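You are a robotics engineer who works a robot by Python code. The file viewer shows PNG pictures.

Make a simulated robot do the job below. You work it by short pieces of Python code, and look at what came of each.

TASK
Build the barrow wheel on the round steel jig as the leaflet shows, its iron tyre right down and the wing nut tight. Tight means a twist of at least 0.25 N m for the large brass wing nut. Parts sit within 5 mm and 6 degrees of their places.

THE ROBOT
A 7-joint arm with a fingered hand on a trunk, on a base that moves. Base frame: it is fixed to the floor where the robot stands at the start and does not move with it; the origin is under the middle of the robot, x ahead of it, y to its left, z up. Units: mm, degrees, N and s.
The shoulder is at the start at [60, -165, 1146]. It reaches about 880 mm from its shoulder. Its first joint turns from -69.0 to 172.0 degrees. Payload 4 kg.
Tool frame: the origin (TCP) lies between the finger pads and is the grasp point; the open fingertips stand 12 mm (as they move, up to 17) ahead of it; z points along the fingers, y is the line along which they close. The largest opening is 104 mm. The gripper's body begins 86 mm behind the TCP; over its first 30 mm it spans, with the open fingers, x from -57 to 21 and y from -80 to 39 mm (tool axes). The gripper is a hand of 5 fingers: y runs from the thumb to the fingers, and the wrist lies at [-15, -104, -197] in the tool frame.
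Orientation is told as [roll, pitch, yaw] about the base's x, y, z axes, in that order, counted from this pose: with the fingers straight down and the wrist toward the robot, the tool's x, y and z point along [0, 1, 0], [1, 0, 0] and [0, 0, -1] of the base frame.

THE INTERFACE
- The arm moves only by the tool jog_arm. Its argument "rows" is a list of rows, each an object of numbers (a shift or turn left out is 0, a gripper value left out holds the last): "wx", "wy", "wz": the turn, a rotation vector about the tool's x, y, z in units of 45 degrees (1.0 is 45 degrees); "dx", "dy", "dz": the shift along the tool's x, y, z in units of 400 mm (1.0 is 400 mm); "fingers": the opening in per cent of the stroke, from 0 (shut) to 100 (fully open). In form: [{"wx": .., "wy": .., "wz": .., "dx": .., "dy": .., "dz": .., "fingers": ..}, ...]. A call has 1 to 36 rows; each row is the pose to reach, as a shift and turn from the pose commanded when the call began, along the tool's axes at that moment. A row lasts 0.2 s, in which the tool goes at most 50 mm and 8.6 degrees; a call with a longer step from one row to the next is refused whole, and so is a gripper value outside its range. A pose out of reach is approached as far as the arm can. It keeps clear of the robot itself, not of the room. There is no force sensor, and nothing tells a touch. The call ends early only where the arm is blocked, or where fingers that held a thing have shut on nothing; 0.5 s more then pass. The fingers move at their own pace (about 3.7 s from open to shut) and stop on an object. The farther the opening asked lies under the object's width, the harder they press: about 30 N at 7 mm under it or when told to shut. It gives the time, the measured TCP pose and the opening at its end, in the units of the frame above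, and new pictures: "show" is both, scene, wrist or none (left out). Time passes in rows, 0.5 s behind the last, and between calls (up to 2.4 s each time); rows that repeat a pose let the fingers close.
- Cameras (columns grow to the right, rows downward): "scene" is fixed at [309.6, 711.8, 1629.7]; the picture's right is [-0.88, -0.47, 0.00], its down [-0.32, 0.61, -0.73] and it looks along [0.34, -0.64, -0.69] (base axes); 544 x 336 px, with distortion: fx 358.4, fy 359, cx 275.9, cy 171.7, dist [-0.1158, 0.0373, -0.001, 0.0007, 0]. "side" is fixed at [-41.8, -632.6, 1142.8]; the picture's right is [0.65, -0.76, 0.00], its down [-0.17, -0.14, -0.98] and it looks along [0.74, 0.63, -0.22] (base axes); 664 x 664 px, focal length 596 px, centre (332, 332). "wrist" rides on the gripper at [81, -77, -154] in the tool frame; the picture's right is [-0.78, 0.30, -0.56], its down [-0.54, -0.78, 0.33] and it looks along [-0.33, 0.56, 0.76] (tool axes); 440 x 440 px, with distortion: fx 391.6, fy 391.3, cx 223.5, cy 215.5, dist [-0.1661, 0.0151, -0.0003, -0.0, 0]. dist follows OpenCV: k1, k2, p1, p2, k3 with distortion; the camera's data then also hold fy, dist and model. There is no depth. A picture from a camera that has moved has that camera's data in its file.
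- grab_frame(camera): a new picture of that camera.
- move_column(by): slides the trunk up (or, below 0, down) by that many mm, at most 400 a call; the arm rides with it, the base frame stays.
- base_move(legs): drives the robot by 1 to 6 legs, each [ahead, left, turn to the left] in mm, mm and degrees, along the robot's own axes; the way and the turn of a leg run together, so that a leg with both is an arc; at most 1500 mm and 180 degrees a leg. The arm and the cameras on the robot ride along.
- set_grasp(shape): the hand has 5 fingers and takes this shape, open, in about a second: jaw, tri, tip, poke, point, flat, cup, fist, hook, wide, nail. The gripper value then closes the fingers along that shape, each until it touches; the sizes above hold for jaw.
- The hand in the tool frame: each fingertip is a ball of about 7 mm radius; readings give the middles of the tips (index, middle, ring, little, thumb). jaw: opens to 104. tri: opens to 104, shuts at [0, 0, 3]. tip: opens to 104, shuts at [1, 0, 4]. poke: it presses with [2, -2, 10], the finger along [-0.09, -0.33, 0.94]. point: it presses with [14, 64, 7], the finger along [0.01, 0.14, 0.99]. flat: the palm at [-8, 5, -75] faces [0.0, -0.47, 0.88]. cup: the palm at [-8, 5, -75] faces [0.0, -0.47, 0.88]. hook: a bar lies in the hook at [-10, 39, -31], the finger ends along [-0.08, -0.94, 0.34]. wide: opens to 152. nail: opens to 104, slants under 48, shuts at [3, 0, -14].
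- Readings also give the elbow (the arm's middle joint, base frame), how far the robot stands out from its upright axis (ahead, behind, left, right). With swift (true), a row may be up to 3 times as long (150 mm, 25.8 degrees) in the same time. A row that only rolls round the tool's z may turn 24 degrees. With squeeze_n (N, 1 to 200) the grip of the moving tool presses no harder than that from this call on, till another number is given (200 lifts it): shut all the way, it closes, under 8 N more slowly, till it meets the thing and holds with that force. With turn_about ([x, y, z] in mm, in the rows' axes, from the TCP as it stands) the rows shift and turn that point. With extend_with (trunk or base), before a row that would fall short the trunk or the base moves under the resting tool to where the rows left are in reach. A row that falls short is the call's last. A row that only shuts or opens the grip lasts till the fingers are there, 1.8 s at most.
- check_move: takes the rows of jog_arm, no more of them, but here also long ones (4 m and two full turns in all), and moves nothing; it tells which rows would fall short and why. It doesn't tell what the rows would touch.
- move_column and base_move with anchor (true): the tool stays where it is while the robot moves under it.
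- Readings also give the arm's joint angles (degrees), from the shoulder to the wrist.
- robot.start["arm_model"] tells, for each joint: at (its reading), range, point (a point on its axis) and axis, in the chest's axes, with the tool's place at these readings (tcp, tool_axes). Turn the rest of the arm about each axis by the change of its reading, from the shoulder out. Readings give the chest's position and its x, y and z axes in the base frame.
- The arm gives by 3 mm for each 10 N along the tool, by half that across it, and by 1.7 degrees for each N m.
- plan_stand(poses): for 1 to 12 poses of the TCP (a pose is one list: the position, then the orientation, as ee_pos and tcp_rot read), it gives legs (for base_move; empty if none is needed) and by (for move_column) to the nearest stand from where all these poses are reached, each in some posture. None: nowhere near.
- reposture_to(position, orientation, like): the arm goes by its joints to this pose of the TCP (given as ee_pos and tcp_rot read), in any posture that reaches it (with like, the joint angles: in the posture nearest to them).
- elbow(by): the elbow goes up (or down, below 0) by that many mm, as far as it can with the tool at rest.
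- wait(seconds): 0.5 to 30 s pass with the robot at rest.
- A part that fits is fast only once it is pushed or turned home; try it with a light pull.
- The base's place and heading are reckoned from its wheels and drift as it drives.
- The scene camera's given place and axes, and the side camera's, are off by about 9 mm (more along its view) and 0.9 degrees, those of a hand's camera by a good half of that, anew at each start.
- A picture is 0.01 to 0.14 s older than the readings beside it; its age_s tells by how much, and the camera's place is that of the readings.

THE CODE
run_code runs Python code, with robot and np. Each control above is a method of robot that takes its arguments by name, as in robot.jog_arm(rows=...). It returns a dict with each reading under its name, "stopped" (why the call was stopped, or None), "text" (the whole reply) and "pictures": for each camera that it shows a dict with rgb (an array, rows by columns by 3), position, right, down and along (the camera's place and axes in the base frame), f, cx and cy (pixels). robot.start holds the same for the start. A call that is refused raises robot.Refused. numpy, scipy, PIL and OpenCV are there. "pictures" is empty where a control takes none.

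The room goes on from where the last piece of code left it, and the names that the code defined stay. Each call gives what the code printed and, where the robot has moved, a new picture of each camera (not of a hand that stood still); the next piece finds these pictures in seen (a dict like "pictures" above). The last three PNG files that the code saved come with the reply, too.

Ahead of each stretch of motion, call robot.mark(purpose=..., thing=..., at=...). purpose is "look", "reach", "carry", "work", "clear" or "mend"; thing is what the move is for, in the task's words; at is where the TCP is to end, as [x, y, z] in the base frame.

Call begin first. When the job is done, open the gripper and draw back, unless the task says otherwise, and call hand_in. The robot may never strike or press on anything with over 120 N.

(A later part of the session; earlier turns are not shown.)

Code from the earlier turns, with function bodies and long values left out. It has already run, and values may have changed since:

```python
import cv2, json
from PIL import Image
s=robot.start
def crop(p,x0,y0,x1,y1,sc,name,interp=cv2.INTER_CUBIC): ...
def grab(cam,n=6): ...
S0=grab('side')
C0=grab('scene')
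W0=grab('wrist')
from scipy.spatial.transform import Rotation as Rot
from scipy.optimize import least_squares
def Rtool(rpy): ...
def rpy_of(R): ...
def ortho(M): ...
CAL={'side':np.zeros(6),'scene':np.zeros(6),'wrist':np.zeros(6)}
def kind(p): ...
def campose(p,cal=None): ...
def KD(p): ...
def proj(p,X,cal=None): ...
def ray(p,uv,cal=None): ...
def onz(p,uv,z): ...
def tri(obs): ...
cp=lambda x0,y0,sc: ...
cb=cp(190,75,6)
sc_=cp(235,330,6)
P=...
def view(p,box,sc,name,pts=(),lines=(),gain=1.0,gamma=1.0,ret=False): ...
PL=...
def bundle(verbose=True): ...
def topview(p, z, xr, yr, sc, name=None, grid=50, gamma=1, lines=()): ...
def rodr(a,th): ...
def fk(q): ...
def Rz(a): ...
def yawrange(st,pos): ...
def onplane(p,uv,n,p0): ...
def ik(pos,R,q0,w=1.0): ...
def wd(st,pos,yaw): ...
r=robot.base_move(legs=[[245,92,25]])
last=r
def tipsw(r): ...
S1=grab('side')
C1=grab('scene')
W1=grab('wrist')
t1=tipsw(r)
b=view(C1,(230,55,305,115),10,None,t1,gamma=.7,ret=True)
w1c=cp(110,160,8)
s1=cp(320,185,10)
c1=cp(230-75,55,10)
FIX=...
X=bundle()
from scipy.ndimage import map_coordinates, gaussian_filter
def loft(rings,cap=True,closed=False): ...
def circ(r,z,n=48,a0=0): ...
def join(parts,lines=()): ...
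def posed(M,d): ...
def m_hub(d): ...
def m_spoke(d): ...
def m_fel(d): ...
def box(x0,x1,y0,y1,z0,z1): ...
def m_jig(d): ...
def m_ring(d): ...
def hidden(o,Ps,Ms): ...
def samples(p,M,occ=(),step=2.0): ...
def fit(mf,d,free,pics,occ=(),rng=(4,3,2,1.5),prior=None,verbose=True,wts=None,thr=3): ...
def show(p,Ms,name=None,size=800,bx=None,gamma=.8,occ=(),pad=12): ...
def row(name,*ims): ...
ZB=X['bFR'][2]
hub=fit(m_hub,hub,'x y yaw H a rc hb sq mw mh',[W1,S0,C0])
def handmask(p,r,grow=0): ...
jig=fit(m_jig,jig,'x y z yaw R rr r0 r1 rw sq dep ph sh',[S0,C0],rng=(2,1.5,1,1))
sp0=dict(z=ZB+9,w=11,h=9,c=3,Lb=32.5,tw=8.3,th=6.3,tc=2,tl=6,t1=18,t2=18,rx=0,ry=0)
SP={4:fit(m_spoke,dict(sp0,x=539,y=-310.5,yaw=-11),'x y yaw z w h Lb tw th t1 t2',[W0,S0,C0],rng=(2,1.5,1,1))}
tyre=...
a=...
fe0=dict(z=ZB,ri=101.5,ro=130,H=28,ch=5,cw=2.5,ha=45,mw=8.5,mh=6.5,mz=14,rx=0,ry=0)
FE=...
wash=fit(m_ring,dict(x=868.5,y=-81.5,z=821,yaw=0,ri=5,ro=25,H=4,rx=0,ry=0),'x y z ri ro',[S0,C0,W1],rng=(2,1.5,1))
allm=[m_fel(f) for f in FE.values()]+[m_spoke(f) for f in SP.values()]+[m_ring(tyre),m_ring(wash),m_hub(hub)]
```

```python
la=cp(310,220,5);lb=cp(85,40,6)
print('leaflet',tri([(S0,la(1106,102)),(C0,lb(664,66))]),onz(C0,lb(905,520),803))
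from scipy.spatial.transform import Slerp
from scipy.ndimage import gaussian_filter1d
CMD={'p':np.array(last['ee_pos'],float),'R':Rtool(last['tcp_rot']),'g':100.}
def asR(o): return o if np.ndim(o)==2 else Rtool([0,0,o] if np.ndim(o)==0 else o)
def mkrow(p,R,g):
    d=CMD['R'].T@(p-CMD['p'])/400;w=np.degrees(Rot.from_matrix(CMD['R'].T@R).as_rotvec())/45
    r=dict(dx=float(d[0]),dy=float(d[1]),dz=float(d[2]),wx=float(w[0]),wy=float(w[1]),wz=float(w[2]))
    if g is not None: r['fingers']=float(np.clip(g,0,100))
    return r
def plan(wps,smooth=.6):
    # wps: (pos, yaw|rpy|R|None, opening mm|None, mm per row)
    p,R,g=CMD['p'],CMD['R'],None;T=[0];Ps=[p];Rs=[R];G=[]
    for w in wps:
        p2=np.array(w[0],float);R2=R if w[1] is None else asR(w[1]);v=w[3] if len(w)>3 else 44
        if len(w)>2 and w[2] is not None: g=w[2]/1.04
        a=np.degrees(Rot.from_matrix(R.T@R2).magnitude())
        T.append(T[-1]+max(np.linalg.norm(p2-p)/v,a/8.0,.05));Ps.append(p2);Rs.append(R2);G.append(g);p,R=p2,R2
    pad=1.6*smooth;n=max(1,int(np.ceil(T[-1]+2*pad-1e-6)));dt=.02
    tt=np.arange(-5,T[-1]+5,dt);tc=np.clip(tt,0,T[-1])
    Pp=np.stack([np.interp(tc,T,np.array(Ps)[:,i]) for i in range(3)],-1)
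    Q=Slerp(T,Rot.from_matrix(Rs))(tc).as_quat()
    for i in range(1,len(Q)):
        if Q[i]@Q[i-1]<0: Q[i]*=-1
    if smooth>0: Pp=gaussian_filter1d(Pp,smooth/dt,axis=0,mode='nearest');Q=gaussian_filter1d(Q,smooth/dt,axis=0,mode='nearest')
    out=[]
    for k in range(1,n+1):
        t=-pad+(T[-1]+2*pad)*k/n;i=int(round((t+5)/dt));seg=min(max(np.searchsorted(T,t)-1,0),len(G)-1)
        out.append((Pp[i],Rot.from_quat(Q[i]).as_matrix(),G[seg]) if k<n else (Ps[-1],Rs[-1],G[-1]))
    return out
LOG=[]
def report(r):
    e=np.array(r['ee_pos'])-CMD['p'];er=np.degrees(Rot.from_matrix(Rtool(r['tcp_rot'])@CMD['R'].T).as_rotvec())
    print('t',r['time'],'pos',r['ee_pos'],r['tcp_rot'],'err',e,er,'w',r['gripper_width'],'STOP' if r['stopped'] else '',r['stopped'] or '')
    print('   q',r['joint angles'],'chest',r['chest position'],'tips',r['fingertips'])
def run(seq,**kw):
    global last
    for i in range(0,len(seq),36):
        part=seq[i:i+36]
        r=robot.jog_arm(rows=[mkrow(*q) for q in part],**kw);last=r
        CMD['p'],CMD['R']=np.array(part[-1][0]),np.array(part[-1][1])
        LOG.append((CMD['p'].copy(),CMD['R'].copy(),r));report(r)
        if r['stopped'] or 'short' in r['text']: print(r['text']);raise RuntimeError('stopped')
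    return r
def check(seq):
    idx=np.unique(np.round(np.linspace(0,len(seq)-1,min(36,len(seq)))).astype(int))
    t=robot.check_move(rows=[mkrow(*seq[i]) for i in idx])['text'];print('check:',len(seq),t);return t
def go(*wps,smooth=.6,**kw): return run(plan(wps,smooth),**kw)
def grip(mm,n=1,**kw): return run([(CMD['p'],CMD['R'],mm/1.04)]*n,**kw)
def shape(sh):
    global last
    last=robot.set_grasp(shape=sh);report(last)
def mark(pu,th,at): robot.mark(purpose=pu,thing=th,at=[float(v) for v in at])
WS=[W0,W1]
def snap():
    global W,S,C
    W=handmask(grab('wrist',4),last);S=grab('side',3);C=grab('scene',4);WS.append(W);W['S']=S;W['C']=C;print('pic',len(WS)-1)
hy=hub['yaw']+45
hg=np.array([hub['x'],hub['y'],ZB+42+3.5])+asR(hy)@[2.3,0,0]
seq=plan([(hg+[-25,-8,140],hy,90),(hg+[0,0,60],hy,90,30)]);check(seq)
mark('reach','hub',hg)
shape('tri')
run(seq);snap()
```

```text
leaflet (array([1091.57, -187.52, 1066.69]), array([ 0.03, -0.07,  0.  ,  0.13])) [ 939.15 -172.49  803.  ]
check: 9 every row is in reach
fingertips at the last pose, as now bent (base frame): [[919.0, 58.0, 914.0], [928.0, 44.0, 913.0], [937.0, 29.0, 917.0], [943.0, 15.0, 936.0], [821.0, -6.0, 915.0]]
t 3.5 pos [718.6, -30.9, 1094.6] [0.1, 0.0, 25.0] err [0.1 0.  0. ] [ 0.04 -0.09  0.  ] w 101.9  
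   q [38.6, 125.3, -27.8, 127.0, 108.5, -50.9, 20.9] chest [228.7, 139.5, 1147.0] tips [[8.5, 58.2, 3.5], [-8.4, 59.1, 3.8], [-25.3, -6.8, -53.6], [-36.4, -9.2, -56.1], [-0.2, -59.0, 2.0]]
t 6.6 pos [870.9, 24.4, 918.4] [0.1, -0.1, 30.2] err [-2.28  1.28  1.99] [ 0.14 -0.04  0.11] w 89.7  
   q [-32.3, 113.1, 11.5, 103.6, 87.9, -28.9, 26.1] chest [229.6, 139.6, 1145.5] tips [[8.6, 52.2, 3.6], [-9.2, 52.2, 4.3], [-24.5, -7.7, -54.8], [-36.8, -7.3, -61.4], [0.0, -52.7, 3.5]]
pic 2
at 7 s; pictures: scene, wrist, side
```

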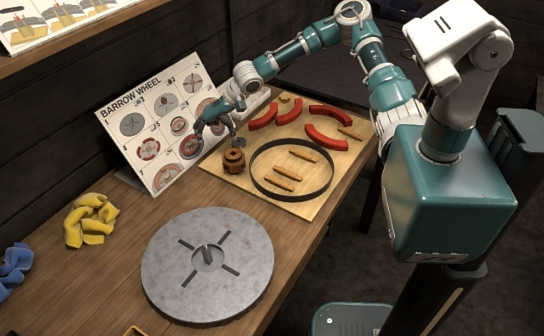

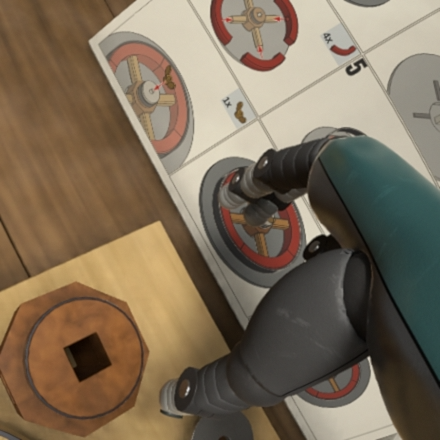

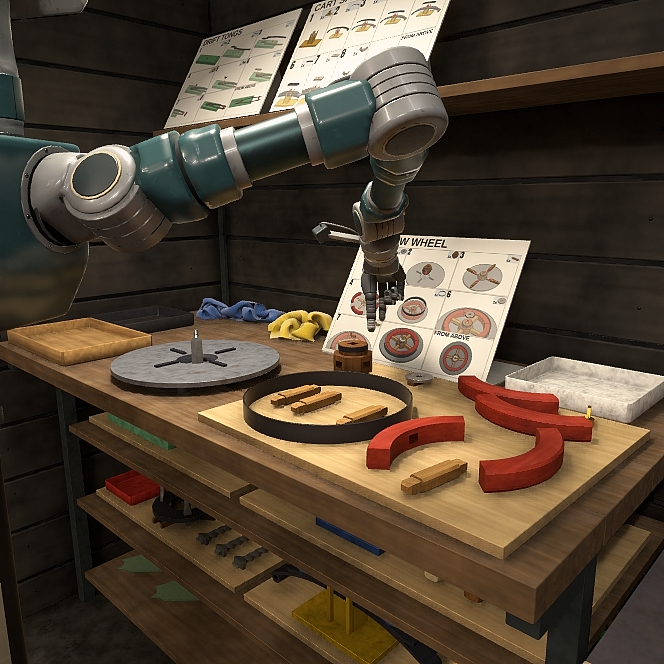

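```python
print(last['text'])
h0=onz(W,(87,357),ZB+70);print(h0)
hub.update(H=70,a=36.2)
hub=fit(m_hub,dict(hub,x=h0[0],y=h0[1],yaw=-10),'x y yaw',[W,S,C],rng=(6,4,3,2,1.5))
fit(m_hub,hub,'x y yaw z',[W],rng=(4,3,2,1.5));fit(m_hub,hub,'x y yaw z',[S,C],rng=(2,1.5))
row('a.png',*[show(p,[m_hub(hub),m_ring(wash),m_ring(tyre)],size=600,pad=pd) for p,pd in((W,60),(S,50),(C,25))])
d=np.abs(C['rgb']-C1['rgb']).max(-1);d2=np.abs(S['rgb']-S1['rgb']).max(-1)
row('b.png',cv2.resize(np.clip(d*5,0,255).astype(np.uint8)[50:336,100:400],None,fx=2,fy=2),cv2.resize(np.clip(d2*5,0,255).astype(np.uint8)[250:536,90:664],None,fx=2,fy=2))
print(W['position'],np.array(last['ee_pos'])+Rtool(last['tcp_rot'])@[81,-77,-154])
```

```text
time: 6.6
ee_pos: [870.9, 24.4, 918.4]
tcp_rot: [0.1, -0.1, 30.2]
gripper_width: 89.7
shape: tri
fingertips: [[8.6, 52.2, 3.6], [-9.2, 52.2, 4.3], [-24.5, -7.7, -54.8], [-36.8, -7.3, -61.4], [0.0, -52.7, 3.5]]
joint angles: [-32.3, 113.1, 11.5, 103.6, 87.9, -28.9, 26.1]
elbow: [560.0, -227.6, 1250.9]
joints allow a turn about the tool's z of: [0.0, 0.0]
trunk travel left (down, up): [-641.0, 269.0]
robot x, y, heading: [226.6, 142.8, 25.0]
stands out: [611.0, 240.0, 240.0, 554.0]
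chest position: [229.6, 139.6, 1145.5]
chest axes: [[0.9069, 0.4212, -0.0018], [-0.4212, 0.9069, 0.0038], [0.0033, -0.0027, 1.0]]
[812.14  29.99 880.91]
{'x': 812.62, 'y': 29.77, 'yaw': -11.54} n 1048 med 0.34
{'x': 811.99, 'y': 30.19, 'yaw': -8.42, 'z': 814.7} n 721 med 0.25
{'x': 813.73, 'y': 31.32, 'yaw': -8.56, 'z': 810.87} n 387 med 0.2
[ 763.5   55.5 1071.6] [ 763.51   55.31 1072.41]
at 7 s; pictures: a.png, b.png
```

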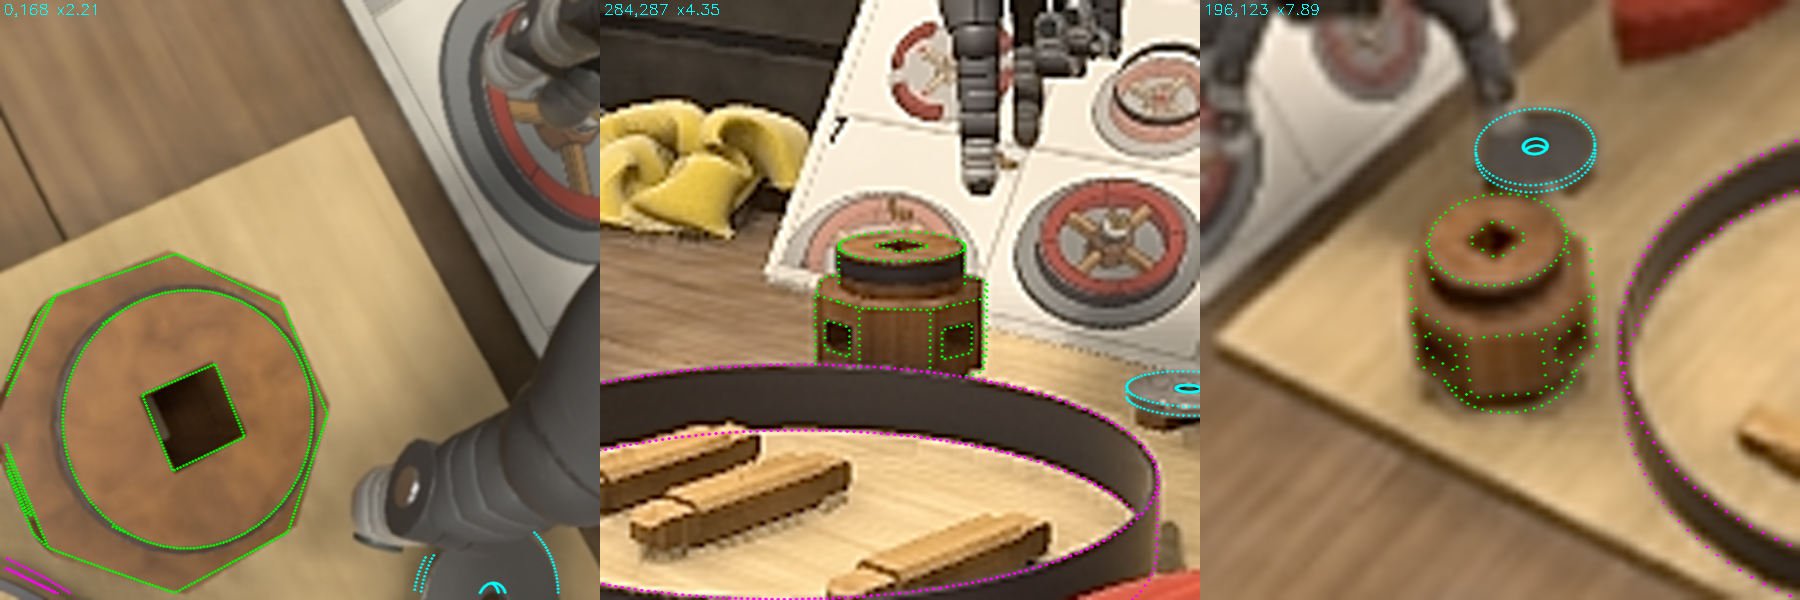

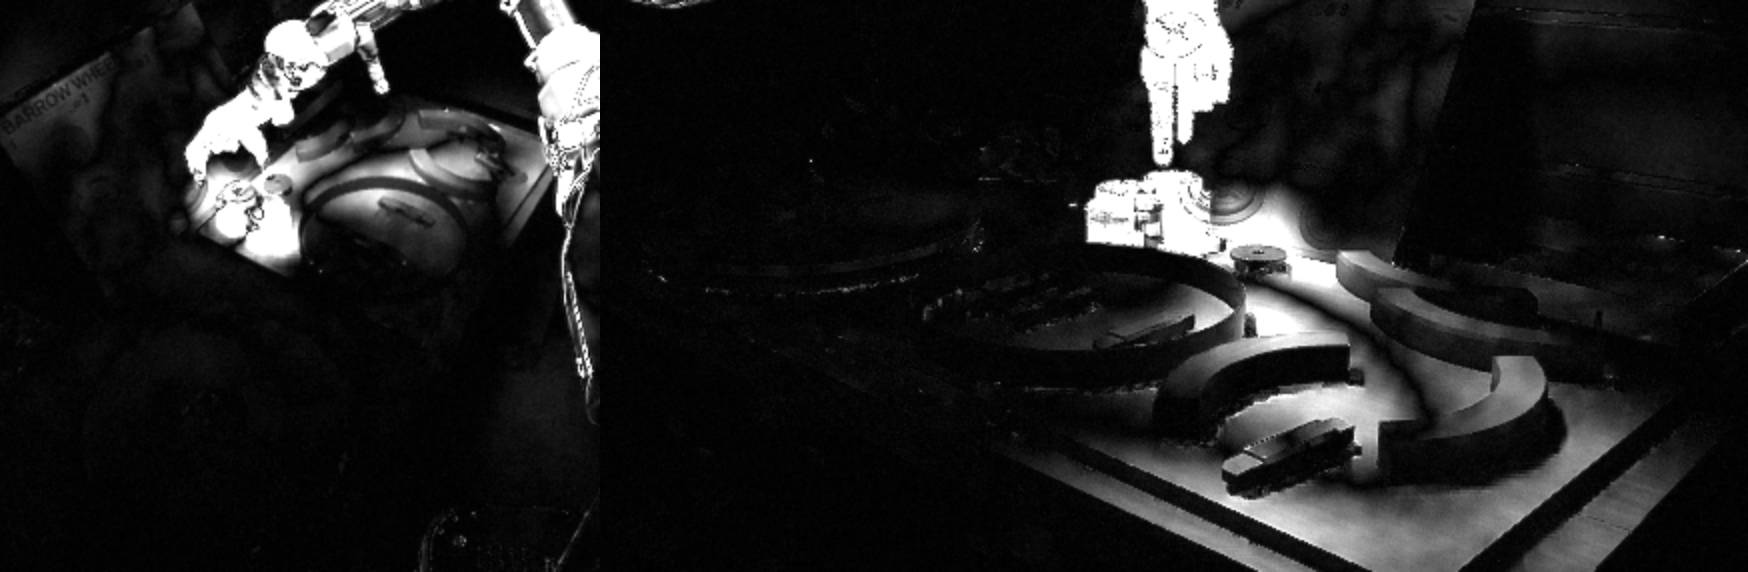

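```python
from scipy.ndimage import spline_filter
def edgeobs(p,M,occ,R_,thr=4,step=2.):
    a,b,t=samples(p,M,occ,step);V=M['V']
    if len(a)==0: return None
    u=proj(p,V[a]*(1-t)+V[b]*t);tg=proj(p,V[a]*(.99-t)+V[b]*(t+.01))-u;tg/=np.linalg.norm(tg,axis=1)[:,None]+1e-12;nr=np.stack([-tg[:,1],tg[:,0]],-1)
    # drop samples with another parallel model edge close by
    dd=u[None]-u[:,None];dn=np.abs((dd*nr[:,None]).sum(-1));dt=np.abs((dd*tg[:,None]).sum(-1))
    amb=((dn>.35)&(dn<R_+1)&(dt<step*.6)).any(1)
    ss=np.arange(-R_-.5,R_+.51,.125)
    if 'g' not in p: p['g']=[spline_filter(gaussian_filter(p['rgb'][...,c].astype(float),.5)) for c in range(3)]
    pr=0
    for k in(-1,0,1):
        Q=u[:,None]+nr[:,None]*ss[None,:,None]+k*.8*tg[:,None]-.5
        pr=pr+np.stack([map_coordinates(p['g'][c],[Q[...,1],Q[...,0]],order=3,prefilter=False,mode='nearest') for c in range(3)],-1)/3
    g=np.linalg.norm(pr[:,8:]-pr[:,:-8],axis=-1);s_=ss[4:-4]
    pk=np.zeros_like(g);pk[:,1:-1]=g[:,1:-1]*((g[:,1:-1]>=g[:,2:])&(g[:,1:-1]>=g[:,:-2]))
    j=(pk*np.exp(-.5*(s_/R_)**2)).argmax(1);gm=pk[np.arange(len(j)),j];ok=(gm>thr)&~amb
    return (p,a[ok],b[ok],t[ok],(u+nr*s_[j][:,None])[ok],nr[ok],np.sqrt(np.minimum(gm[ok],25)/25))
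G={};GP={}  # global variables and their priors
def var(k,v,sd=30): 
    if k not in G: G[k]=float(v);GP[k]=(float(v),sd)
    return k
for c,f in(('side',1),('scene',1),('wrist',.55)):
    for i in range(6): G[c+str(i)]=CAL[c][i];GP[c+str(i)]=(0,f*[5,5,8,.55,.55,.55][i])
ITEMS={}
def item(name,mf,d,free,shared,pics,link=None):
    m={k:var(name+'.'+k,d[k]) for k in free.split()}
    m.update({k:var(mf.__name__+(name if mf is m_ring else '')+'.'+k,d[k],1.0) for k in shared.split()})
    ITEMS[name]=dict(mf=mf,d=dict(d),m=m,pics=list(pics),link=link)
def cur(name,g=None):
    g=g or G;it=ITEMS[name];d={**it['d'],**{k:g[v] for k,v in it['m'].items()}}
    if it['link']: d.update(it['link'](g,d))
    return d
def setcams(g):
    for c in CAL: CAL[c]=np.array([g[c+str(i)] for i in range(6)])
    for n,p in enumerate(WS):
        if 'w%d.0'%n in g: p['adj']=np.array([g['w%d.%d'%(n,i)] for i in range(6)])
def joint(rng=(2,1.5),sig=.9):
    for n,p in enumerate(WS):
        if any(p is q for it in ITEMS.values() for q in it['pics']):
            for i in range(6): var('w%d.%d'%(n,i),0,([3,3,.3,.04,.04,.3] if n==0 else [.25,.25,.25,.04,.04,.04])[i])
    keys=list(G);ix={k:i for i,k in enumerate(keys)};widx={id(p):n for n,p in enumerate(WS)}
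    for R_ in rng:
        setcams(G);Ms={n:it['mf'](cur(n)) for n,it in ITEMS.items()};blocks=[]
        for n,it in ITEMS.items():
            for p in it['pics']:
                o=edgeobs(p,Ms[n],[Ms[m] for m in ITEMS if m!=n and any(p is q for q in ITEMS[m]['pics'])],R_)
                if o is None or len(o[1])<5: continue
                blocks.append((n,o))
        for itn in range(3):
            setcams(G);H=np.diag([1/GP[k][1]**2 for k in keys]);b=np.array([(G[k]-GP[k][0])/GP[k][1]**2 for k in keys]);st={}
            Vs={}
            for n,it in ITEMS.items():
                ks=list(it['m'].values())+[k for k in keys if it['link'] and k not in it['m'].values() and (k=='ZB' or k.startswith('jig.'))]
                Vs[n]=(it['mf'](cur(n))['V'],{k:it['mf'](cur(n,{**G,k:G[k]+.01}))['V'] for k in ks})
            for n,(p,a,bb,t,q,nr,w) in blocks:
                f=lambda V:((proj(p,V[a]*(1-t)+V[bb]*t)-q)*nr).sum(1)
                V0,dV=Vs[n];r0=f(V0);J=[(f(V)-r0)/.01 for V in dV.values()];ks=list(dV);c=kind(p)
                for i in range(6):
                    CAL[c][i]+=.01;J.append((f(V0)-r0)/.01);CAL[c][i]-=.01;ks.append(c+str(i))
                    if c=='wrist': p['adj'][i]+=.01;J.append((f(V0)-r0)/.01);p['adj'][i]-=.01;ks.append('w%d.%d'%(widx[id(p)],i))
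                J=np.array(J).T;ww=w**2/(1+(r0/(.3*R_))**2)/sig**2;I=[ix[k] for k in ks]
                H[np.ix_(I,I)]+=J.T@(J*ww[:,None]);b[I]+=J.T@(ww*r0);st.setdefault(c if c!='wrist' else 'w%d'%widx[id(p)],[]).append(r0)
            for p,uv,Y,sg in FIX:
                c=kind(p);r0=proj(p,Y)-uv;J=[]
                if p is W0: p={k:v for k,v in p.items() if k!='adj'};r0=proj(p,Y)-uv
                if p is S0 or p is C0: sg=sg*4
                for i in range(6): CAL[c][i]+=.01;J.append((proj(p,Y)-uv-r0)/.01/sg);CAL[c][i]-=.01
                J=np.array(J).T;I=[ix[c+str(i)] for i in range(6)];H[np.ix_(I,I)]+=J.T@J;b[I]+=J.T@r0/sg
            dx=-np.linalg.solve(H,b)
            for k,v in zip(keys,dx): G[k]+=v
    setcams(G);global GSD;GSD=dict(zip(keys,np.sqrt(np.diag(np.linalg.inv(H)))))
    print({k:(len(np.concatenate(v)),round(float(np.median(np.abs(np.concatenate(v)))),2)) for k,v in st.items()})
    print(CAL,'sd',[round(GSD['wrist%d'%i],2) for i in range(6)],'ZB',round(G['ZB'],2),round(GSD['ZB'],2))
    print({n:p['adj'] for n,p in enumerate(WS) if 'adj' in p})
def pr(*names):
    for n in names or ITEMS: print(n,{k:round(float(G[v]),2) for k,v in ITEMS[n]['m'].items()})
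var('ZB',ZB)
onb=lambda g,d:dict(z=g['ZB'])
def m_box(d): return posed(join([box(-d['a'],d['a'],-d['b'],d['b'],-d['T'],0)]),d)
bc=(X['bFR']+X['bBL'])/2
W2,S2,C2=W,S,C
base=[S0,C0,W0,W1,W2]
item('board',m_box,dict(x=bc[0],y=bc[1],z=ZB,yaw=-4.85,a=211.7,b=272.6,T=12),'x y yaw','a b T',base,onb)
item('hub0',m_hub,dict(hub,x=874.34,y=21.13,yaw=-14.9),'x y yaw','H a rc hb sq',[S0,C0,W1],onb)
item('hub1',m_hub,dict(hub,x=812.8,y=30,yaw=-8.5),'x y yaw','H a rc hb sq',[S2,C2,W2],onb)
fe0.update(ri=102.2,ro=131.8,ch=4,cw=2.5,mw=8.6);sp0.update(h=9.4,t1=20,t2=20)
for k in FE: item('f'+k,m_fel,fit(m_fel,{**FE[k],**fe0},'x y yaw',[W0,S0,C0],occ=[m_fel(FE[j]) for j in FE if j!=k],rng=(2,1.5),verbose=False),'x y yaw','ri ro H',base,onb)
for k in SP: item('s%d'%k,m_spoke,{**SP[k],**sp0},'x y yaw','w h Lb',base,lambda g,d:dict(z=g['ZB']+d['h']))
item('tyre',m_ring,dict(tyre,ri=133,ro=135.6,H=28),'x y','',base,onb)
item('wash',m_ring,wash,'x y z','ro',base)
item('jig',m_jig,jig,'x y z yaw','R rr T r0 r1',base)
import time;t0=time.time();joint((4,3,2,1.5));pr();print(time.time()-t0)
```

```text
{'side': (2390, 0.14), 'scene': (916, 0.12), 'w0': (1282, 0.17), 'w1': (992, 0.15), 'w2': (641, 0.12)}
{'side': array([  8.17,   0.32, -11.03,   0.28,  -0.07,   0.41]), 'scene': array([ 0.33,  5.19,  3.03, -0.97,  0.3 , -0.11]), 'wrist': array([ 2.67, -2.71,  0.16, -0.49,  0.14,  0.37])} sd [np.float64(0.53), np.float64(0.61), np.float64(0.84), np.float64(0.07), np.float64(0.06), np.float64(0.09)] ZB 812.06 0.64
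{0: array([-0.77, -2.42,  0.22, -0.03, -0.01,  0.3 ]), 1: array([-0.13,  0.05, -0.07,  0.03,  0.05, -0.03]), 2: array([ 0.12,  0.01, -0.09, -0.  , -0.02,  0.02])}
board {'x': 695.76, 'y': -179.9, 'yaw': -4.82, 'a': 212.55, 'b': 273.17, 'T': 13.57}
hub0 {'x': 873.9, 'y': 20.48, 'yaw': -15.45, 'H': 68.47, 'a': 36.95, 'rc': 27.42, 'hb': 16.23, 'sq': 8.87}
hub1 {'x': 812.36, 'y': 30.45, 'yaw': -8.61, 'H': 68.47, 'a': 36.95, 'rc': 27.42, 'hb': 16.23, 'sq': 8.87}
fA {'x': 611.33, 'y': -222.19, 'yaw': 78.43, 'ri': 101.87, 'ro': 131.15, 'H': 27.62}
fB {'x': 640.95, 'y': -400.16, 'yaw': -94.89, 'ri': 101.87, 'ro': 131.15, 'H': 27.62}
fC {'x': 767.02, 'y': -323.27, 'yaw': 175.07, 'ri': 101.87, 'ro': 131.15, 'H': 27.62}
fD {'x': 841.49, 'y': -250.51, 'yaw': 174.31, 'ri': 101.87, 'ro': 131.15, 'H': 27.62}
s4 {'x': 537.49, 'y': -312.28, 'yaw': -11.51, 'w': 11.13, 'h': 9.01, 'Lb': 32.17}
s1 {'x': 653.51, 'y': 27.12, 'yaw': -4.53, 'w': 11.13, 'h': 9.01, 'Lb': 32.17}
s2 {'x': 649.12, 'y': -23.45, 'yaw': -4.76, 'w': 11.13, 'h': 9.01, 'Lb': 32.17}
s3 {'x': 640.61, 'y': -124.38, 'yaw': -4.69, 'w': 11.13, 'h': 9.01, 'Lb': 32.17}
tyre {'x': 647.14, 'y': -48.63}
wash {'x': 867.81, 'y': -82.27, 'z': 820.77, 'ro': 26.1}
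jig {'x': 692.78, 'y': 351.17, 'z': 822.58, 'yaw': -3.28, 'R': 171.75, 'rr': 43.16, 'T': 9.35, 'r0': 47.94, 'r1': 97.87}
8.662380456924438
at 7 s; pictures: none, as the robot has not moved
```

```python
ZB=G['ZB'];hub=cur('hub1');hy=hub['yaw']+45
OFF=np.array([-1.5,1,1.2])
hg=np.array([hub['x'],hub['y'],ZB+42+3.7])-OFF
seq=plan([(hg+[0,0,55],hy,92,35),(hg,hy,92,22)]);check(seq)
mark('reach','hub',hg)
run(seq);print(last['text'].split('\n')[8])
```

```text
check: 7 every row is in reach
fingertips at the last pose, as now bent (base frame): [[849.0, 68.0, 853.0], [860.0, 54.0, 853.0], [822.0, 6.0, 912.0], [828.0, -4.0, 919.0], [770.0, -1.0, 854.0]]
t 8.2 pos [811.3, 30.5, 858.2] [0.1, -0.2, 36.2] err [-2.56  1.05  1.64] [ 0.2  -0.1  -0.19] w 91.5  
   q [-32.0, 104.5, 6.9, 113.4, 69.1, -27.2, 33.4] chest [229.4, 139.5, 1145.5] tips [[9.4, 53.2, 4.5], [-7.6, 53.2, 3.5], [-24.5, -7.7, -54.8], [-36.8, -7.3, -61.4], [0.4, -53.4, 2.9]]
joints allow a turn about the tool's z of: [160.0, 0.0]
at 8 s; pictures: scene, wrist, side
```

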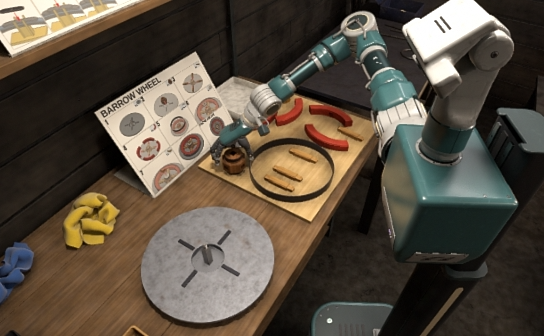

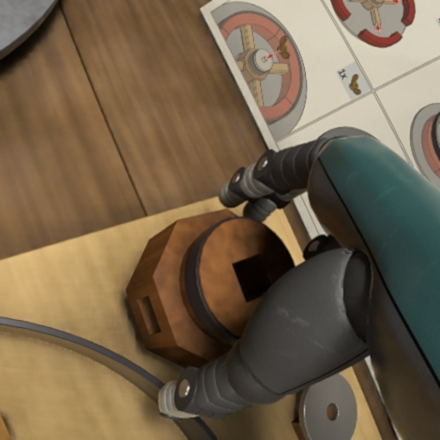

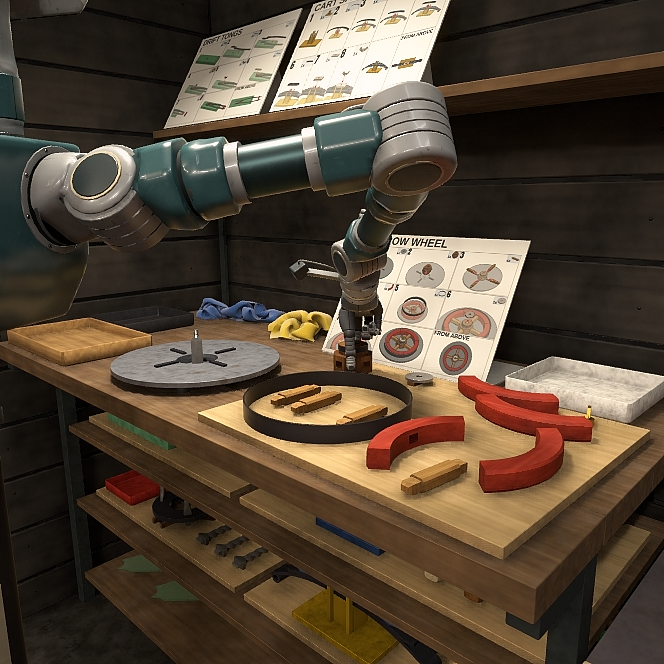

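```python
CMD['p']=CMD['p']+[-2.4,1.15,1.8]
snap();fit(m_hub,hub,'x y z yaw',[W],rng=(4,3,2,1.5))
for n in('board','hub1','tyre','wash','jig'): ITEMS[n]['pics'].append(W)
grip(60);snap()
h=fit(m_hub,hub,'x y z yaw rx ry',[W],rng=(6,4,3,2,1.5))
row('a.png',show(W,[m_hub(h)],size=700,pad=30),show(C,[m_hub(h)],size=700,pad=20))
```

```text
pic 3
{'x': 812.0, 'y': 31.16, 'z': 813.72, 'yaw': -8.68} n 521 med 0.12
t 9.5 pos [811.4, 30.6, 858.4] [0.1, -0.2, 36.2] err [-0.06 -0.    0.04] [ 0.2  -0.1  -0.19] w 63.6  
   q [-32.0, 104.5, 6.8, 113.4, 69.1, -27.2, 33.4] chest [229.4, 139.5, 1145.5] tips [[9.4, 40.5, 4.3], [-8.5, 40.6, 4.2], [-24.8, -7.8, -61.0], [-35.7, -8.1, -67.7], [0.1, -40.9, 2.5]]
pic 4
{'x': 811.71, 'y': 30.56, 'z': 813.94, 'yaw': -8.85, 'rx': 0.06, 'ry': -0.07} n 471 med 0.12
at 10 s; pictures: scene, wrist, side, a.png
```

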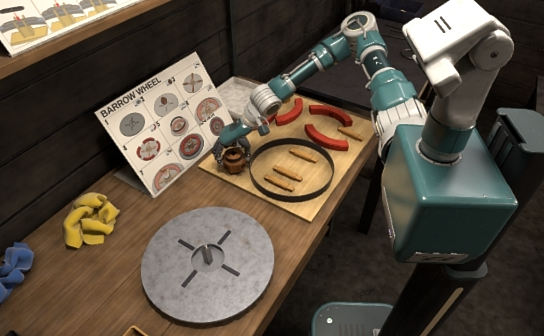

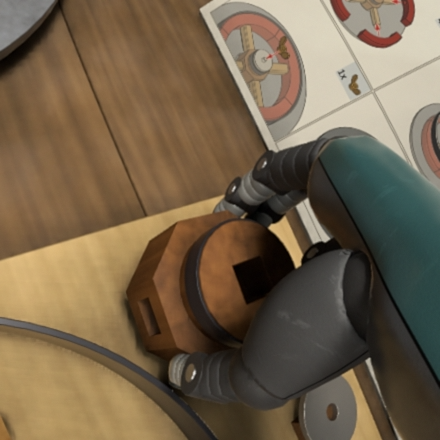

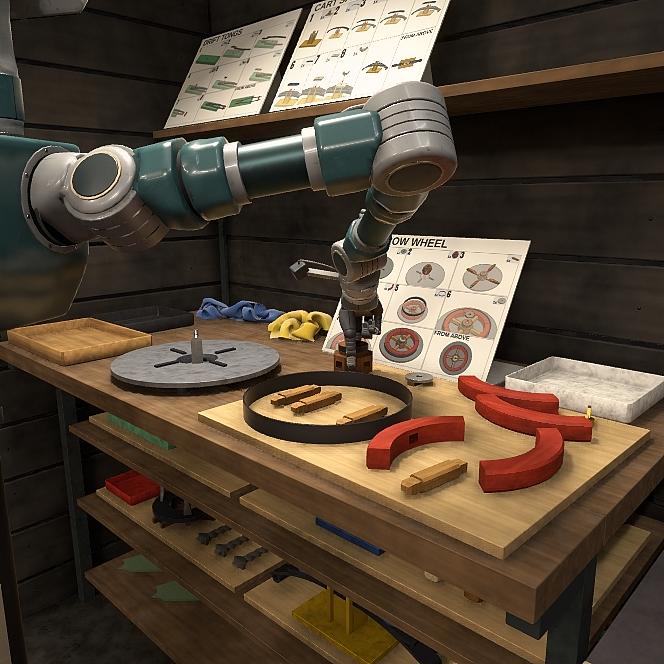

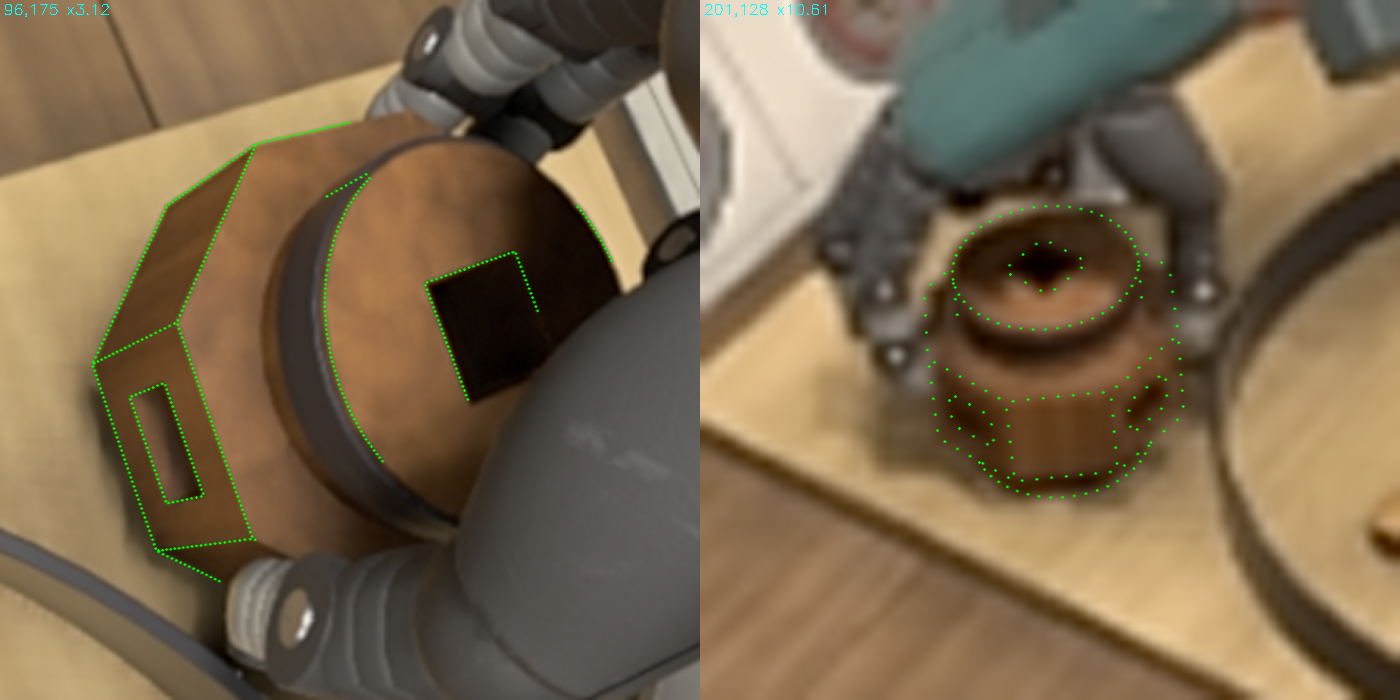

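```python
joint((2,1.5));pr('hub1','jig');ZB=G['ZB'];hub=cur('hub1');jig=cur('jig')
def Rof(d): return Rot.from_euler('xy',[d.get('rx',0),d.get('ry',0)],degrees=True).as_matrix()@Rz(d['yaw'])
def pof(d): return np.array([d['x'],d['y'],d['z']])
def setpose(d,p,R):
    yaw,rx,ry=Rot.from_matrix(R).as_euler('zxy',degrees=True);return dict(d,x=p[0],y=p[1],z=p[2],yaw=yaw,rx=rx,ry=ry)
# tool pose from the picture's own camera data
_Rc=np.mean([Rtool(p['r']['tcp_rot']).T@ortho(np.array([p['right'],p['down'],p['along']]).T) for p in WS],0);_Rc=ortho(_Rc)
_tc=np.mean([Rtool(p['r']['tcp_rot']).T@(p['position']-p['r']['ee_pos']) for p in WS],0)
print([Rtool(p['r']['tcp_rot']).T@(p['position']-p['r']['ee_pos']) for p in WS])
def toolpose(p):
    R=ortho(np.array([p['right'],p['down'],p['along']]).T)@_Rc.T;return p['position']-R@_tc,R
def rel(d,p):
    t,R=toolpose(p);return R.T@(pof(d)-t),R.T@Rof(d)
def held(d,rl,p):
    t,R=toolpose(p);return setpose(d,t+R@rl[0],R@rl[1])
def tool_for(rl,p,Ro):
    R=Ro@rl[1].T;return np.array(p)-R@rl[0],R
h=fit(m_hub,hub,'x y z yaw rx ry',[W],rng=(4,3,2,1.5));rl=rel(h,W);print(rl)
J=pof(jig)
tp,tR=tool_for(rl,[J[0],J[1],899],Rz(jig['yaw']))
seq=plan([(CMD['p']+[0,0,45],None,None,25),(np.array([790,90,tp[2]+8]),None),(tp+[15,-40,8],tR),(tp,tR,None,25)]);check(seq)
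mark('carry','hub',tp-[0,0,96])
run(seq);snap()
h=fit(m_hub,held(hub,rl,W),'x y z yaw rx ry',[W],rng=(6,4,3,2,1.5));print(rel(h,W)[0])
j=fit(m_jig,jig,'x y z yaw',[W],occ=[m_hub(h)],rng=(6,4,3,2,1.5))
row('a.png',show(W,[m_jig(j),m_hub(h)],size=900,bx=(0,0,440,440)),show(S,[m_hub(h),m_jig(j)],size=900,pad=40))
```

```text
{'side': (2386, 0.15), 'scene': (917, 0.13), 'w0': (1289, 0.17), 'w1': (989, 0.19), 'w2': (647, 0.12), 'w3': (696, 0.16)}
{'side': array([  7.73,   0.45, -10.  ,   0.31,  -0.05,   0.4 ]), 'scene': array([ 0.67,  5.26,  3.59, -0.96,  0.3 , -0.04]), 'wrist': array([ 2.87, -2.3 ,  0.59, -0.44,  0.11,  0.4 ])} sd [np.float64(0.5), np.float64(0.58), np.float64(0.81), np.float64(0.07), np.float64(0.06), np.float64(0.08)] ZB 812.43 0.63
{0: array([-0.77, -2.1 ,  0.24, -0.03, -0.02,  0.3 ]), 1: array([-0.17,  0.09,  0.09,  0.02,  0.05, -0.05]), 2: array([ 0.13,  0.24,  0.04,  0.02, -0.01,  0.02]), 3: array([ 0.05, -0.29, -0.31, -0.02, -0.01,  0.01])}
hub1 {'x': 812.34, 'y': 30.69, 'yaw': -8.53, 'H': 68.94, 'a': 36.79, 'rc': 27.28, 'hb': 16.33, 'sq': 8.79}
jig {'x': 692.93, 'y': 350.74, 'z': 822.86, 'yaw': -3.33, 'R': 171.74, 'rr': 43.11, 'T': 9.24, 'r0': 47.94, 'r1': 97.87}
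[array([  81.63,  -78.74, -154.46]), array([  81.18,  -77.95, -153.72]), array([  81.17,  -76.91, -153.19]), array([  83.61,  -78.62, -153.93]), array([  83.59,  -78.76, -153.93])]
{'x': 811.97, 'y': 30.51, 'z': 813.35, 'yaw': -8.7, 'rx': 0.15, 'ry': -0.24} n 470 med 0.12
(array([-2.03,  0.66, 45.12]), array([[-0.71,  0.71,  0.  ],
       [ 0.71,  0.71, -0.  ],
       [-0.  ,  0.  , -1.  ]]))
check: 13 every row is in reach
fingertips at the last pose, as now bent (base frame): [[717.0, 385.0, 939.0], [728.0, 372.0, 939.0], [703.0, 327.0, 1004.0], [711.0, 319.0, 1010.0], [662.0, 324.0, 940.0]]
t 12.8 pos [690.5, 352.2, 943.0] [0.1, 0.1, 41.7] err [-0.71  0.44 -1.12] [-0.07 -0.01  0.08] w 64.2  
   q [-65.4, 146.8, 61.1, 119.0, 61.9, -55.4, 81.2] chest [229.2, 143.6, 1145.8] tips [[9.4, 40.5, 4.3], [-8.5, 40.6, 4.2], [-25.3, -4.4, -65.5], [-37.3, -5.0, -70.3], [0.1, -40.9, 2.5]]
pic 5
{'x': 692.67, 'y': 350.06, 'z': 897.69, 'yaw': -2.96, 'rx': 0.36, 'ry': 0.91} n 466 med 0.1
[-1.24  0.08 45.25]
{'x': 692.6, 'y': 346.36, 'z': 823.42, 'yaw': -3.35} n 877 med 0.13
at 13 s; pictures: scene, wrist, side, a.png
```

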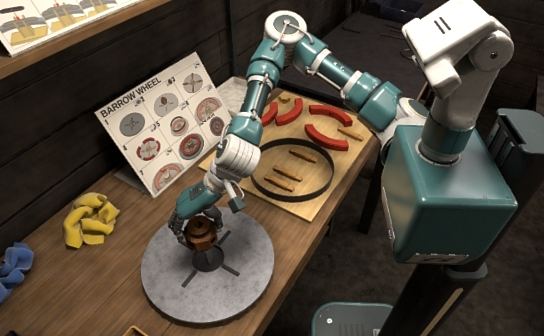

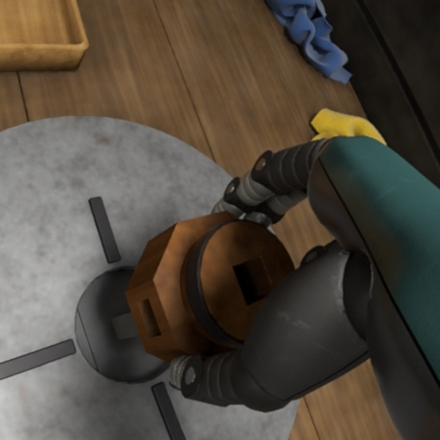

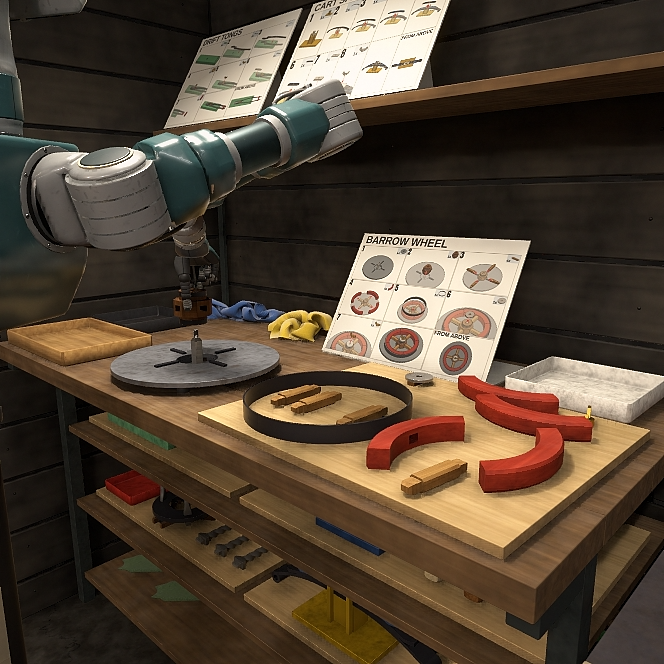

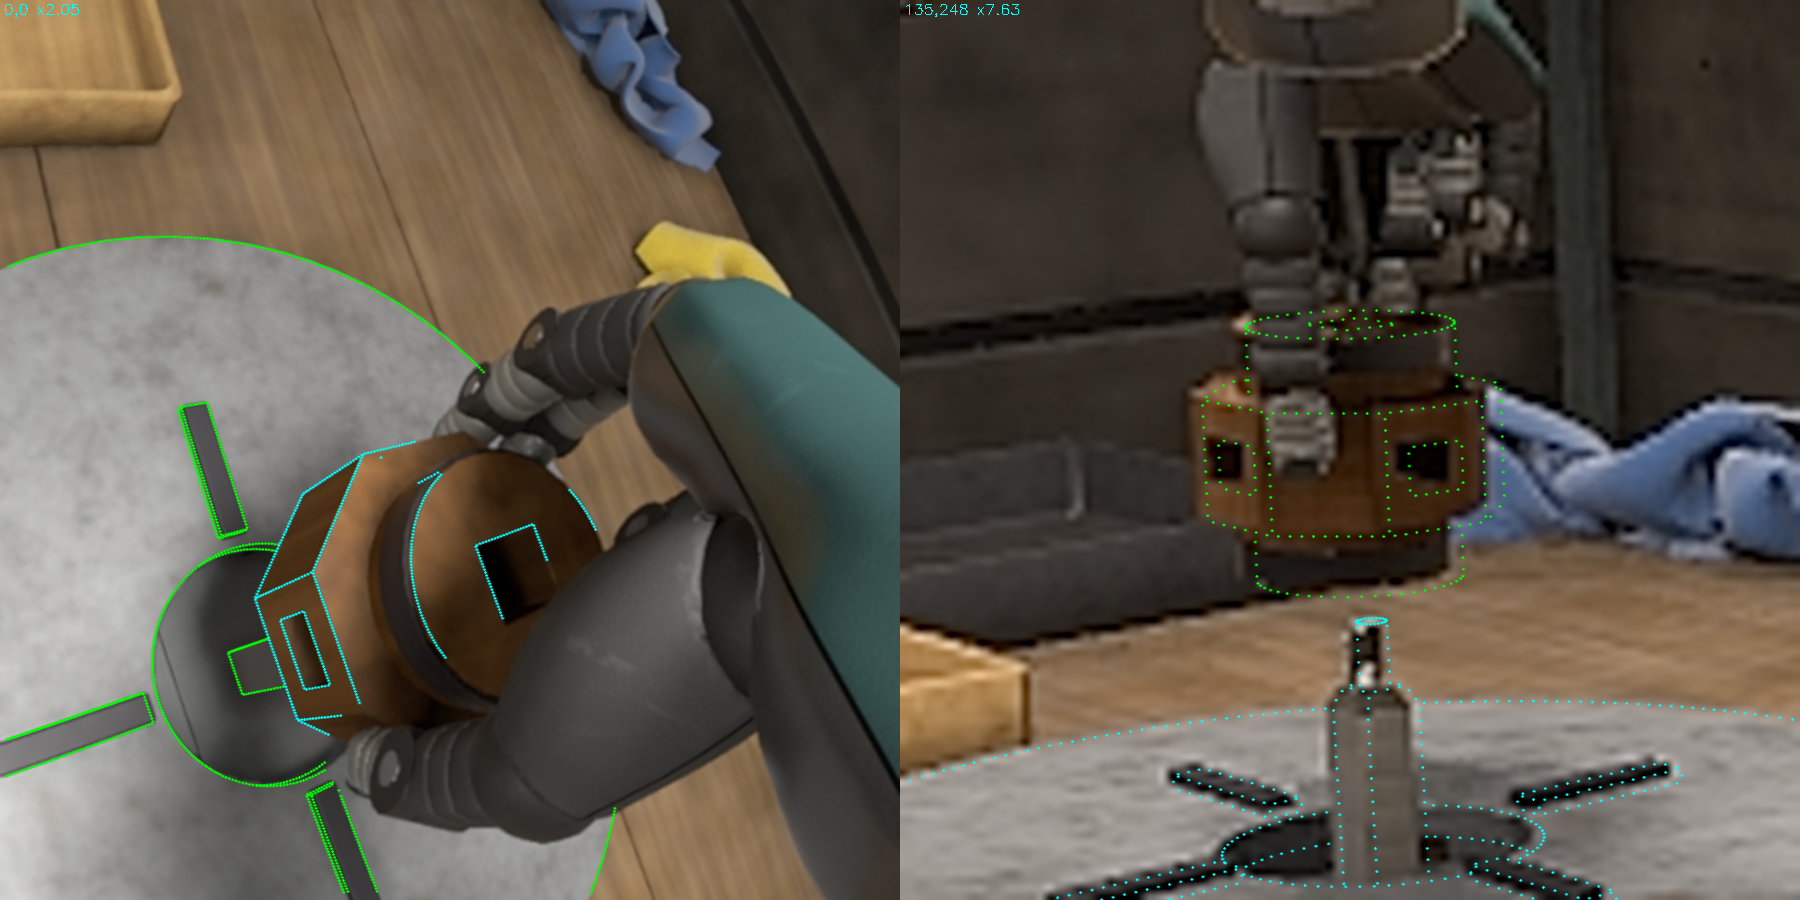

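```python
import inspect
def wvars():
    for n,p in enumerate(WS):
        if any(p is q for it in ITEMS.values() for q in it['pics']):
            for i in range(6):
                k=var('w%d.%d'%(n,i),0);GP[k]=(0,([3,3,1.3,.15,.15,.3] if n==0 else [1.5,1.5,1.2,.15,.15,.15])[i])
ITEMS['jig']['pics']+=[W,S]
item('hub2',m_hub,h,'x y z yaw rx ry','H a rc hb sq',[W,S,C])
ITEMS['jig']['m']['rw']=var('m_jig.rw',5,1);ITEMS['jig']['m']['rh']=var('m_jig.rh',4.5,.5);ITEMS['jig']['m']['dep']=var('m_jig.dep',20,1);ITEMS['jig']['m']['sq']=var('m_jig.sq',8.2,1)
wvars();joint((4,3,2,1.5));pr('jig','hub2');jig=cur('jig');h=cur('hub2')
fit(m_hub,h,'x y z',[S,C],rng=(2,1.5,1));fit(m_jig,jig,'x y z',[S0,C0],rng=(2,1.5,1))
row('a.png',show(C,[m_hub(h),m_jig(jig)],size=800,pad=30),show(S,[m_hub(h),m_jig(jig)],size=800,pad=40))
print(last['text'])
check(plan([(CMD['p']+[0,-4,-98],None)]));
```

```text
{'side': (2802, 0.15), 'scene': (995, 0.14), 'w0': (1277, 0.16), 'w1': (987, 0.21), 'w2': (658, 0.12), 'w3': (745, 0.15), 'w5': (768, 0.12)}
{'side': array([  7.77,   0.12, -10.48,   0.27,  -0.04,   0.41]), 'scene': array([ 0.1 ,  3.28,  3.78, -1.05,  0.33, -0.07]), 'wrist': array([ 3.02, -2.64,  0.97, -0.45,  0.05,  0.23])} sd [np.float64(0.58), np.float64(0.64), np.float64(0.98), np.float64(0.1), np.float64(0.09), np.float64(0.11)] ZB 812.19 0.66
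{0: array([-0.36, -0.67,  1.53, -0.13,  0.05,  0.11]), 1: array([ 1.17,  0.63,  0.37,  0.01,  0.21, -0.29]), 2: array([-0.93, -0.35, -0.68,  0.05, -0.1 , -0.03]), 3: array([-0.77, -1.7 , -0.86,  0.06, -0.02,  0.2 ]), 5: array([ 0.03,  3.66, -0.05,  0.05,  0.03,  0.03])}
jig {'x': 692.88, 'y': 350.39, 'z': 822.71, 'yaw': -3.2, 'R': 171.93, 'rr': 43.12, 'T': 9.16, 'r0': 46.64, 'r1': 98.24, 'rw': 5.07, 'rh': 4.49, 'dep': 19.87, 'sq': 8.29}
hub2 {'x': 692.64, 'y': 354.16, 'z': 898.08, 'yaw': -2.82, 'rx': 0.31, 'ry': 0.94, 'H': 68.71, 'a': 36.74, 'rc': 27.25, 'hb': 16.31, 'sq': 8.77}
{'x': 691.87, 'y': 354.19, 'z': 898.33} n 435 med 0.22
{'x': 692.92, 'y': 350.48, 'z': 822.82} n 1344 med 0.14
time: 12.8
ee_pos: [690.5, 352.2, 943.0]
tcp_rot: [0.1, 0.1, 41.7]
gripper_width: 64.2
shape: tri
fingertips: [[9.4, 40.5, 4.3], [-8.5, 40.6, 4.2], [-25.3, -4.4, -65.5], [-37.3, -5.0, -70.3], [0.1, -40.9, 2.5]]
joint angles: [-65.4, 146.8, 61.1, 119.0, 61.9, -55.4, 81.2]
elbow: [668.1, -20.3, 1257.9]
joints allow a turn about the tool's z of: [0.0, -70.0]
trunk travel left (down, up): [-641.0, 269.0]
robot x, y, heading: [226.6, 142.8, 25.0]
stands out: [581.0, 240.0, 240.0, 414.0]
chest position: [229.2, 143.6, 1145.8]
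chest axes: [[0.907, 0.4212, -0.0027], [-0.4212, 0.907, 0.002], [0.0033, -0.0006, 1.0]]
check: 5 would fall short: row 2, 3, 4, 5 (row 2: joint 1, 2 at its end (1 is at the shoulder); short by 22.0 mm and 0.0 degrees; another posture of the arm reaches the last pose; with extend_with the robot looks for a place from which the rows are in reach)
fingertips at the last pose, as now bent (base frame): [[717.0, 381.0, 841.0], [728.0, 368.0, 841.0], [706.0, 325.0, 910.0], [714.0, 316.0, 915.0], [662.0, 320.0, 842.0]]
at 13 s; pictures: scene, wrist, side, a.png
```

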